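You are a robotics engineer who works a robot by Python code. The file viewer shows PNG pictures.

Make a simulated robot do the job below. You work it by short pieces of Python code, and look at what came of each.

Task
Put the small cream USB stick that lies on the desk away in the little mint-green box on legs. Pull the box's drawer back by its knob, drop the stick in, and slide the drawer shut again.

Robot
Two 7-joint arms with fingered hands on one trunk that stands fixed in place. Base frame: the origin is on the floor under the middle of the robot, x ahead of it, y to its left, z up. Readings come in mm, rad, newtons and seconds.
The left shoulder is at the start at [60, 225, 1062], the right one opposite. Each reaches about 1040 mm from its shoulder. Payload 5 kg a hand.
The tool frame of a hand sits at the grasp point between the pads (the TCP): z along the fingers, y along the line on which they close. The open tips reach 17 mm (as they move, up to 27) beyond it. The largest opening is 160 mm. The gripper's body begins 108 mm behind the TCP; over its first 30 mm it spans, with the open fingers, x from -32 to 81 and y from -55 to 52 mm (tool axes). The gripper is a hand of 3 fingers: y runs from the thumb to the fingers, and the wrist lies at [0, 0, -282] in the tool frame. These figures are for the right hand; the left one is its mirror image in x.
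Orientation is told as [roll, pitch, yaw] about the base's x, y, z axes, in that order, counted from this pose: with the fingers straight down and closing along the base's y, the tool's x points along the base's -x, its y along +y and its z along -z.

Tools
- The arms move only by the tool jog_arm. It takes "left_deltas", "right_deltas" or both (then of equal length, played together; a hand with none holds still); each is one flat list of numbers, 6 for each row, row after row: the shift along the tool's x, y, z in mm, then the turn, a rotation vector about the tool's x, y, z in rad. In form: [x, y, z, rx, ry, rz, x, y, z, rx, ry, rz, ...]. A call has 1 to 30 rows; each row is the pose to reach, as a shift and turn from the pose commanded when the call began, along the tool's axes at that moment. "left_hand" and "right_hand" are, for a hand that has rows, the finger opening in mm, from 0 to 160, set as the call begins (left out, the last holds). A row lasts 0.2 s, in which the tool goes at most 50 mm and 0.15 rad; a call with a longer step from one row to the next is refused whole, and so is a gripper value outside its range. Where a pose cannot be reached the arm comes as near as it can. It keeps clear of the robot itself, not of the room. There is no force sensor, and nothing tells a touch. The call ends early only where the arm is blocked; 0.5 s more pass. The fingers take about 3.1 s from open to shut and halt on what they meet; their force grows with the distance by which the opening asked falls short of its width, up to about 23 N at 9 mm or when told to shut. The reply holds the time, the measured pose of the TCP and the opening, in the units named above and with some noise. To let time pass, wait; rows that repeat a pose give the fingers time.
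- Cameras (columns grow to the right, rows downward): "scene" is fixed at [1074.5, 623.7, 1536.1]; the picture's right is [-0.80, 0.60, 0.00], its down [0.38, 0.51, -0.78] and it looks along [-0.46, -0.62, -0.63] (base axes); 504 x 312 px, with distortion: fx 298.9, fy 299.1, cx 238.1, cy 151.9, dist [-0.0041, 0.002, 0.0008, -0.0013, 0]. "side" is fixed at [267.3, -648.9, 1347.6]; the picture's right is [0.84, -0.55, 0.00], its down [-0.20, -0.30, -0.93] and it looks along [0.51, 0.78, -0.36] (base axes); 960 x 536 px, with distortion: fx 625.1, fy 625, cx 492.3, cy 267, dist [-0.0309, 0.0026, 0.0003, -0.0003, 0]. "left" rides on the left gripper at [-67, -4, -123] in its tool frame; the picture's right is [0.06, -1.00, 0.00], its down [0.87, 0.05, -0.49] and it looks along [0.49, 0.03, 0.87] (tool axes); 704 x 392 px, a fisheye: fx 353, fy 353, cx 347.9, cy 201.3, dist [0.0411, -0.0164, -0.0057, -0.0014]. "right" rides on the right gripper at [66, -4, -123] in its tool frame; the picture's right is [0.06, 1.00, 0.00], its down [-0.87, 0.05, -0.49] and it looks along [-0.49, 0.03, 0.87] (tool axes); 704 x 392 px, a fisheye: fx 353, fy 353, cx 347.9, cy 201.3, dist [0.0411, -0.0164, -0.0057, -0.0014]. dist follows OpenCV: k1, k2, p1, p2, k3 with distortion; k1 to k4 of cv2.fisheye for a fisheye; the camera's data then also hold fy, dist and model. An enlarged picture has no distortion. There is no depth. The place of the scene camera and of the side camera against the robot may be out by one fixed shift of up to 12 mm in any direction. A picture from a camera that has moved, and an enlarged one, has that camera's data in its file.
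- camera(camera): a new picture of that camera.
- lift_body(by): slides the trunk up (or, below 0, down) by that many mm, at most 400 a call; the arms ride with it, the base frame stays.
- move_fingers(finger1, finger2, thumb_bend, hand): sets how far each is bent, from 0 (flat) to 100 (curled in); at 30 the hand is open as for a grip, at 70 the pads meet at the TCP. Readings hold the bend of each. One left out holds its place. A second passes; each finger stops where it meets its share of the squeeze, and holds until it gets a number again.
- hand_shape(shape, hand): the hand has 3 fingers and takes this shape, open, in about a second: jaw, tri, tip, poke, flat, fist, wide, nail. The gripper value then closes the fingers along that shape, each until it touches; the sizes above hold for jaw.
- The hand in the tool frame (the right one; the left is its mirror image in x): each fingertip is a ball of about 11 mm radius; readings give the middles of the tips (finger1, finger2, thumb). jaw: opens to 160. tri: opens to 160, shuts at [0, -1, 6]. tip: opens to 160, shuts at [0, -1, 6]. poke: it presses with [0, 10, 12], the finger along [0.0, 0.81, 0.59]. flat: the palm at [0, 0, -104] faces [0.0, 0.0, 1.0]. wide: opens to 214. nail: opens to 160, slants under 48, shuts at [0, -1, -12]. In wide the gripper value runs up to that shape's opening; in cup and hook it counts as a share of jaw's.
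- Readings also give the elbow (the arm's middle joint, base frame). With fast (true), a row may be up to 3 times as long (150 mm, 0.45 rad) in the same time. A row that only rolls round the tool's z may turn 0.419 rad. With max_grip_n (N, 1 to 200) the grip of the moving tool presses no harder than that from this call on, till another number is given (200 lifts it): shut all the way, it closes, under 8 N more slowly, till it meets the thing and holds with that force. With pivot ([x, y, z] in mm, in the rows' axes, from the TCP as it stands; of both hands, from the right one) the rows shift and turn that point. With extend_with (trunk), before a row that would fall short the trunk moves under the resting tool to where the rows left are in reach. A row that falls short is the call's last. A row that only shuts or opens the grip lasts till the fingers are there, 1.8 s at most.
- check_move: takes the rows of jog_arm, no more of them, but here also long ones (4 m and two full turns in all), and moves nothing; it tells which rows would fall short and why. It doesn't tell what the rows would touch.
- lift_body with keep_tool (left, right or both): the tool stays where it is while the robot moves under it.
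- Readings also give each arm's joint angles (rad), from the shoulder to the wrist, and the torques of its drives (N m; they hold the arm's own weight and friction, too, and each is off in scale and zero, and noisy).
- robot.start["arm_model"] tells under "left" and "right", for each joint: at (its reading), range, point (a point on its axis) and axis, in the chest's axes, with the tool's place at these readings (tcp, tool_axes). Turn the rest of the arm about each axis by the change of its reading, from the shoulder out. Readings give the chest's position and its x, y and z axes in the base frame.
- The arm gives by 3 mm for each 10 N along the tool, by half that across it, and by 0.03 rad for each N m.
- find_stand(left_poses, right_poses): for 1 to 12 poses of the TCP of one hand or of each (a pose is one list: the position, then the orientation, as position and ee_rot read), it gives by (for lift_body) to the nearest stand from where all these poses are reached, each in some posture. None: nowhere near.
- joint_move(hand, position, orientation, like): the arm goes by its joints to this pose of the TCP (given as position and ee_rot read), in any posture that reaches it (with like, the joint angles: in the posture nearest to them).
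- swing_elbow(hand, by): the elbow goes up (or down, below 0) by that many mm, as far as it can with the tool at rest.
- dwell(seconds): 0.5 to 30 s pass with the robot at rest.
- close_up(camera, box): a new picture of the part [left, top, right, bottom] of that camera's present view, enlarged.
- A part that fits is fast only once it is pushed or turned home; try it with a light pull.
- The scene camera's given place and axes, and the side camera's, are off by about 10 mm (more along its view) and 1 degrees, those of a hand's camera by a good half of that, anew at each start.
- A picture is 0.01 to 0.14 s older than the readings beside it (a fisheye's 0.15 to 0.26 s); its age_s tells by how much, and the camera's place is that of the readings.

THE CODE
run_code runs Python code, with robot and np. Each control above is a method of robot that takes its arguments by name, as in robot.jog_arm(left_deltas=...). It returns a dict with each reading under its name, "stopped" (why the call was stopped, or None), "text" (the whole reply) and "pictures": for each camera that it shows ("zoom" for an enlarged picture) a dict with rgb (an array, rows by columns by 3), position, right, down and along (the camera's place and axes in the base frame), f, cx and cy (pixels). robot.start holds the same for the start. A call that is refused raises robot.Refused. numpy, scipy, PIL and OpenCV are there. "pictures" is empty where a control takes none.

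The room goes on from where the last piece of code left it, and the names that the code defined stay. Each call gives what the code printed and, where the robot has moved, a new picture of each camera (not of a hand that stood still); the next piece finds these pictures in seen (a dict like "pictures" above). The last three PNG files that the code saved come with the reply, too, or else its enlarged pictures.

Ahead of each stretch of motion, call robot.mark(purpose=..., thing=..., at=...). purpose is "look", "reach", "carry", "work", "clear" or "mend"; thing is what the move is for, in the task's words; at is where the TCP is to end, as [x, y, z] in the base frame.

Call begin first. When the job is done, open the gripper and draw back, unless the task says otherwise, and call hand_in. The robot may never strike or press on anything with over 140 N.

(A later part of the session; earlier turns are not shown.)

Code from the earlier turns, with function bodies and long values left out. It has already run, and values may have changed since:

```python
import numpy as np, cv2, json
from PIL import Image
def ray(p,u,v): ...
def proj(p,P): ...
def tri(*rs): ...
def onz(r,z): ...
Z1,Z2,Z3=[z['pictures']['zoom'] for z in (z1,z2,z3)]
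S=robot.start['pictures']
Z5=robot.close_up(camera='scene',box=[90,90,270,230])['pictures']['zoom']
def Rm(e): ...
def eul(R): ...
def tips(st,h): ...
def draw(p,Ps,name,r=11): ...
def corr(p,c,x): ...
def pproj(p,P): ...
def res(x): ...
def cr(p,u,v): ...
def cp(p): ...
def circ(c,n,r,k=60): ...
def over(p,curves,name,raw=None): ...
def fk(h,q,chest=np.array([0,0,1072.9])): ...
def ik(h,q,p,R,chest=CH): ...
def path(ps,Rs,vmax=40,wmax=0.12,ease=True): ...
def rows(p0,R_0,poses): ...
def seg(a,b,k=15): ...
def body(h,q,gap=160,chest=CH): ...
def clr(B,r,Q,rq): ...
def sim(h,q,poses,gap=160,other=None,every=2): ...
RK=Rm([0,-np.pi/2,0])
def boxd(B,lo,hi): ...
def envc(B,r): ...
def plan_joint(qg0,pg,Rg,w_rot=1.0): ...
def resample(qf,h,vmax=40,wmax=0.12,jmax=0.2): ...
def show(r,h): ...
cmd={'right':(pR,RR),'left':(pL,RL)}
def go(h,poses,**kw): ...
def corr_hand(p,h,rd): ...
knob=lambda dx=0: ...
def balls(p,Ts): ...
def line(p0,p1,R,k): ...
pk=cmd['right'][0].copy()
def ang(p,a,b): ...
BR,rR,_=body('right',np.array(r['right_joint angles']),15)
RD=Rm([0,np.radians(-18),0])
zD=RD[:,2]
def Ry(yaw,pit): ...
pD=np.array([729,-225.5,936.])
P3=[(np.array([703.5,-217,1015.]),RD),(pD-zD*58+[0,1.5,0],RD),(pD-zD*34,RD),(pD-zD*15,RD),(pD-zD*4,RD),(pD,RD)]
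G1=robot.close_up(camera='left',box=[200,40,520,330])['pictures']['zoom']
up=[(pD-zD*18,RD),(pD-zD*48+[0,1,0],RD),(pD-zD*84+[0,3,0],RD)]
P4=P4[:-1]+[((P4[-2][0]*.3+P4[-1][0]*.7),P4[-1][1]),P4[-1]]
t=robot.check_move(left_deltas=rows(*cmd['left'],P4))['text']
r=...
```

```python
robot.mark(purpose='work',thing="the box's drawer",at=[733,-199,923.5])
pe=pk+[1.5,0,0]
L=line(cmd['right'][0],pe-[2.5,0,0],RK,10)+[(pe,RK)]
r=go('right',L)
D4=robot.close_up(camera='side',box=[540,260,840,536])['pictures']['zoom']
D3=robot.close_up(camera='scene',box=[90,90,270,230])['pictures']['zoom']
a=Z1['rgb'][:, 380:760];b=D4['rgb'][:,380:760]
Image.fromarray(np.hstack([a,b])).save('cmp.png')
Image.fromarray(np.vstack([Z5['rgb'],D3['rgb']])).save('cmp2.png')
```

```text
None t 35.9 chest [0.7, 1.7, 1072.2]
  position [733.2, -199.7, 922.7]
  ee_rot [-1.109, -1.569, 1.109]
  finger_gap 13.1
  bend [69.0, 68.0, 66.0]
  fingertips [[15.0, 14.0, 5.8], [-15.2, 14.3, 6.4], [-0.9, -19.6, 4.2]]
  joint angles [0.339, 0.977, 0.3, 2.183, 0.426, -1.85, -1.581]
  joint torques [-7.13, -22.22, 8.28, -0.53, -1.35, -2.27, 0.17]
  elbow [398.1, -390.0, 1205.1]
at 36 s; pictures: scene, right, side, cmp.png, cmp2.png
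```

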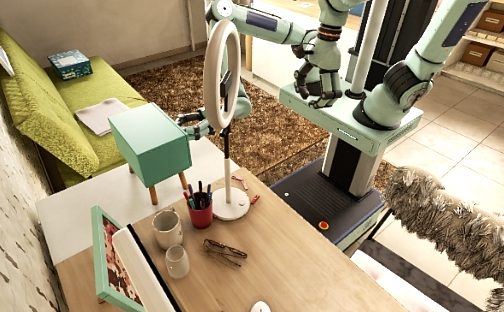

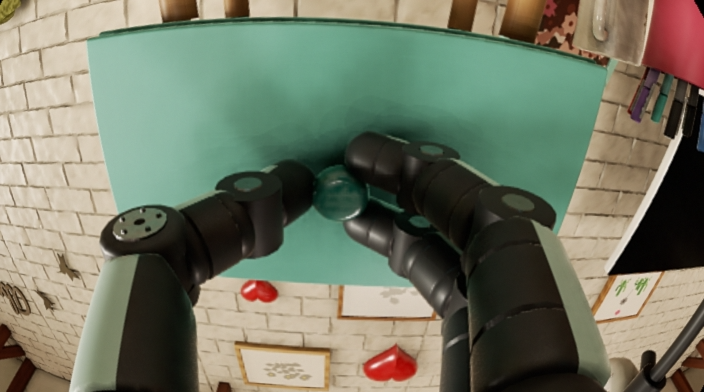

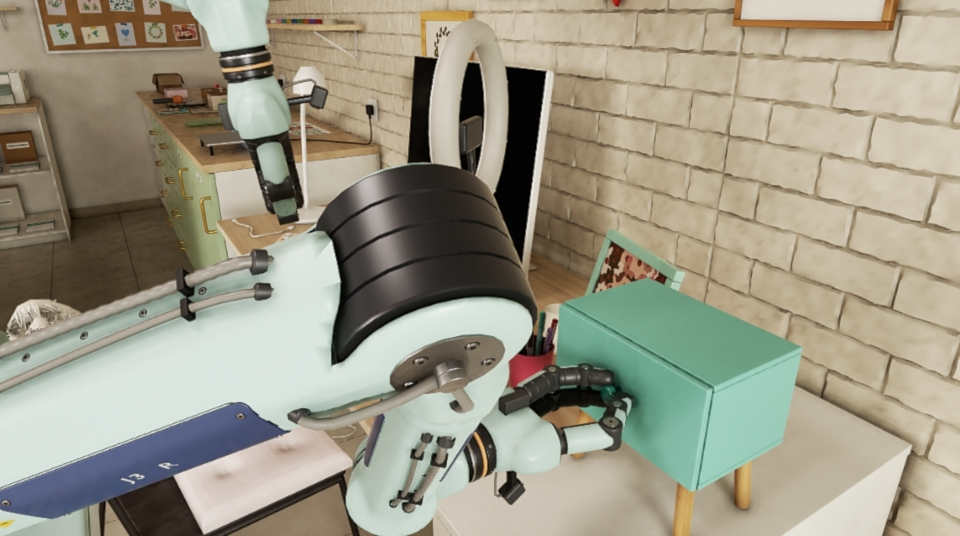

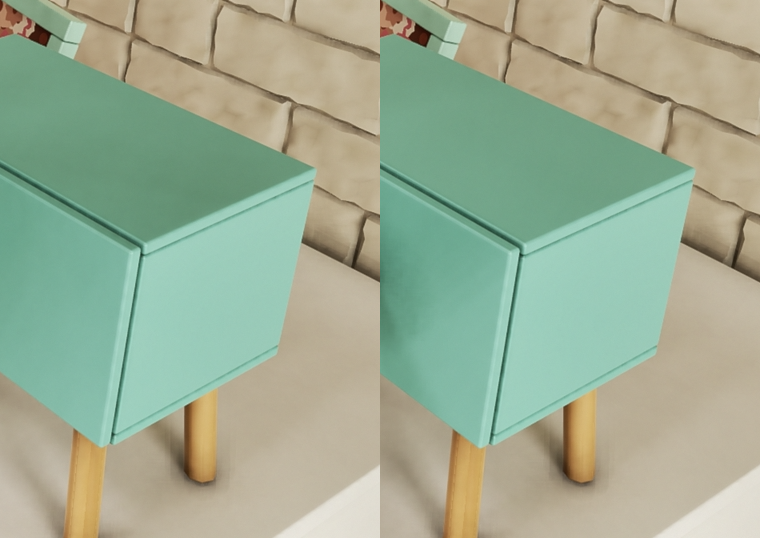

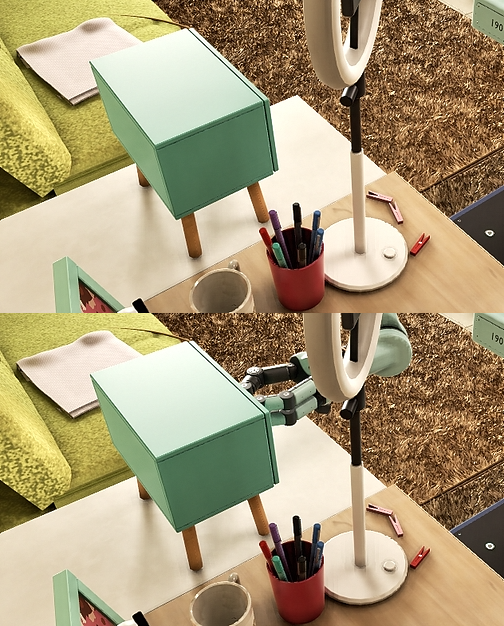

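```python
robot.mark(purpose='clear',thing="the drawer's knob",at=[640,-205,935])
r=go('right',[cmd['right']],right_hand=55)
if r['right_finger_gap']>40:
    p0=cmd['right'][0]
    L=[(p0+d,RK) for d in np.array([[-12,0,0],[-36,0,0],[-62,-2,4],[-82,-5,9],[-92,-6,12.]])]
    r=go('right',L)
D4=robot.close_up(camera='side',box=[540,260,840,536])['pictures']['zoom']
D3=robot.close_up(camera='scene',box=[90,90,270,230])['pictures']['zoom']
Image.fromarray(np.hstack([Z1['rgb'][:,380:760],D4['rgb'][:,380:760]])).save('cmp.png')
Image.fromarray(np.vstack([Z5['rgb'],D3['rgb']])).save('cmp2.png')
now=robot.camera(camera='scene')['pictures']['scene']['rgb']
Image.fromarray(np.vstack([S['scene']['rgb'],now])).resize((756,936)).save('cmp3.png')
```

```text
None t 38.3 chest [0.6, 1.7, 1072.2]
  position [732.8, -199.9, 922.8]
  ee_rot [-0.697, -1.567, 0.699]
  finger_gap 52.6
  bend [57.0, 57.0, 57.0]
  fingertips [[14.6, 35.9, 5.9], [-15.7, 36.0, 5.7], [-0.2, -37.2, 4.3]]
  joint angles [0.339, 0.976, 0.298, 2.183, 0.421, -1.845, -1.581]
  joint torques [-6.52, -21.14, 7.58, -0.02, -1.06, -1.61, 0.21]
  elbow [398.1, -391.6, 1209.2]
None t 39.7 chest [-1.1, 0.9, 1074.0]
  position [641.3, -204.3, 933.5]
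  ee_rot [-0.542, -1.568, 0.546]
  finger_gap 55.4
  bend [56.0, 56.0, 56.0]
  fingertips [[15.0, 37.9, 6.9], [-15.2, 37.1, 6.0], [0.0, -38.9, 3.8]]
  joint angles [0.463, 0.958, 0.374, 2.457, 0.513, -2.147, -1.527]
  joint torques [-5.0, -18.15, 7.32, 1.9, -1.04, -1.62, 0.23]
  elbow [377.7, -427.3, 1205.2]
at 40 s; pictures: scene, right, side, cmp.png, cmp2.png, cmp3.png
```

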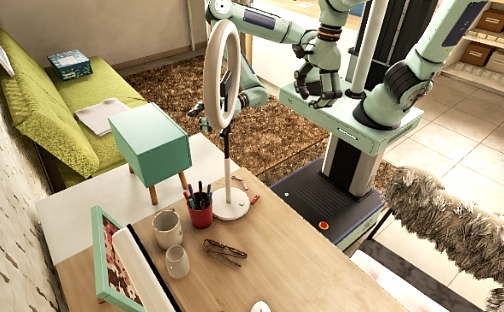

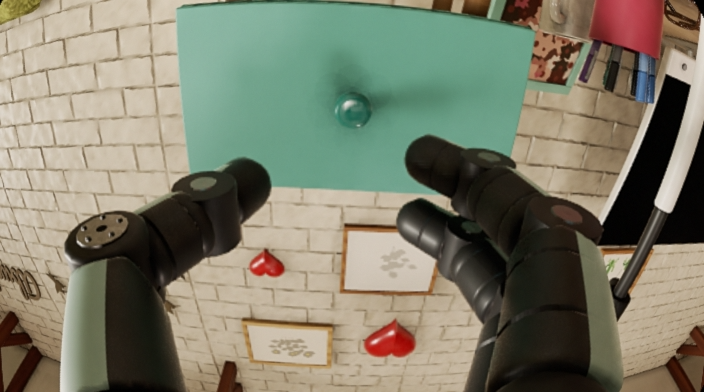

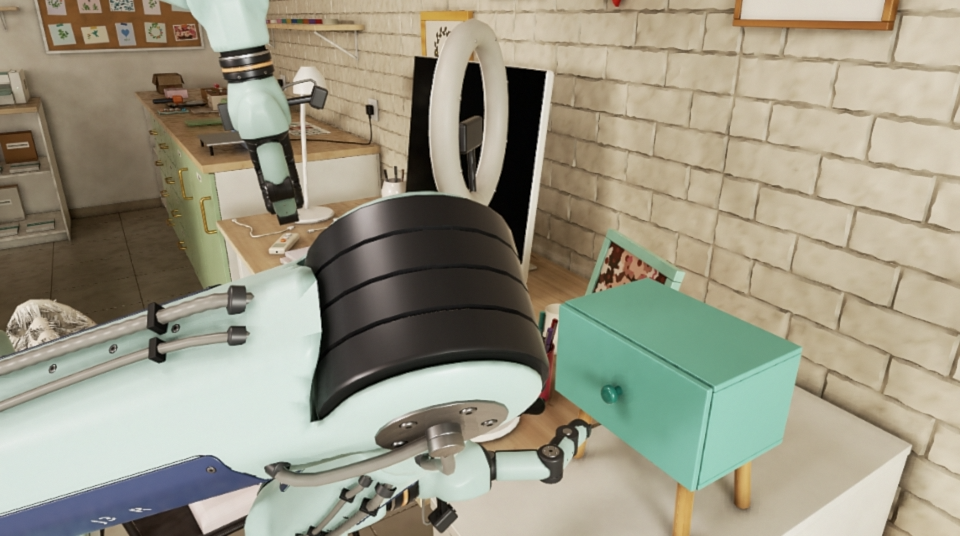

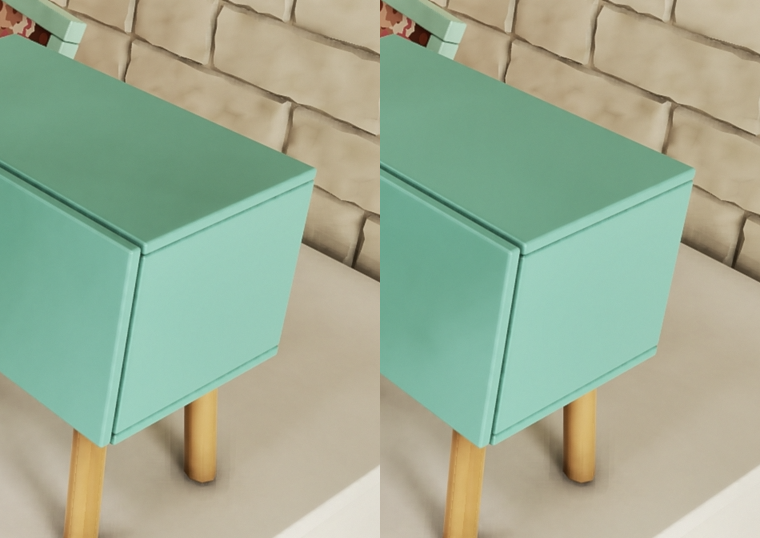

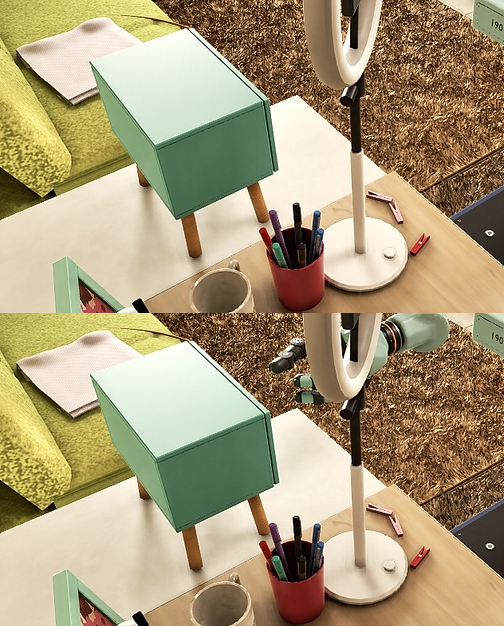

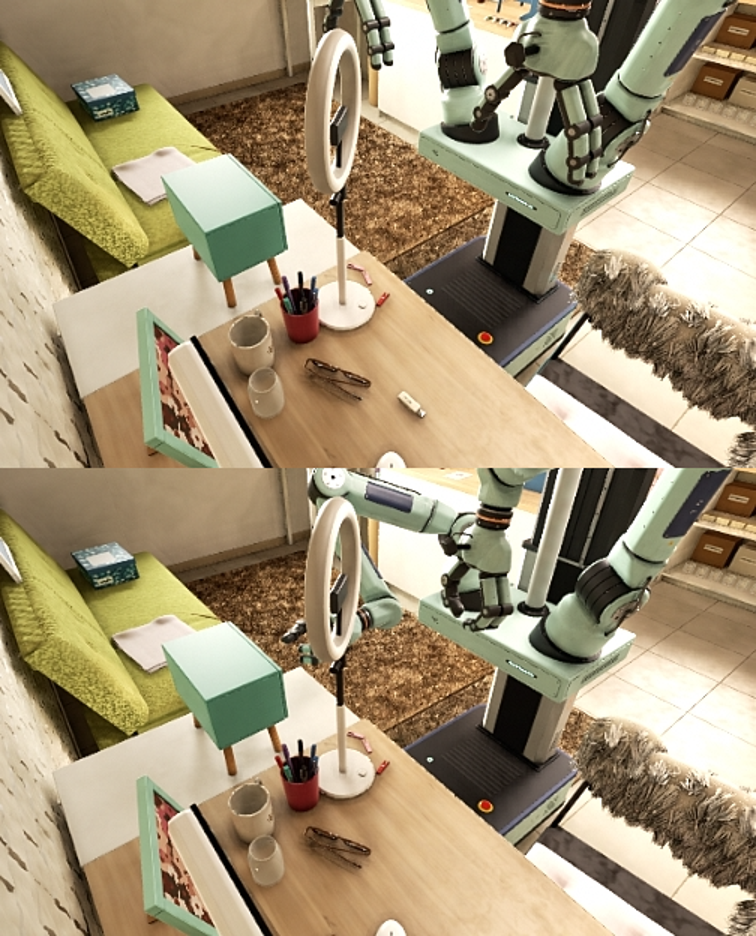

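Request:
hand_in()

```text
Handed in.
```

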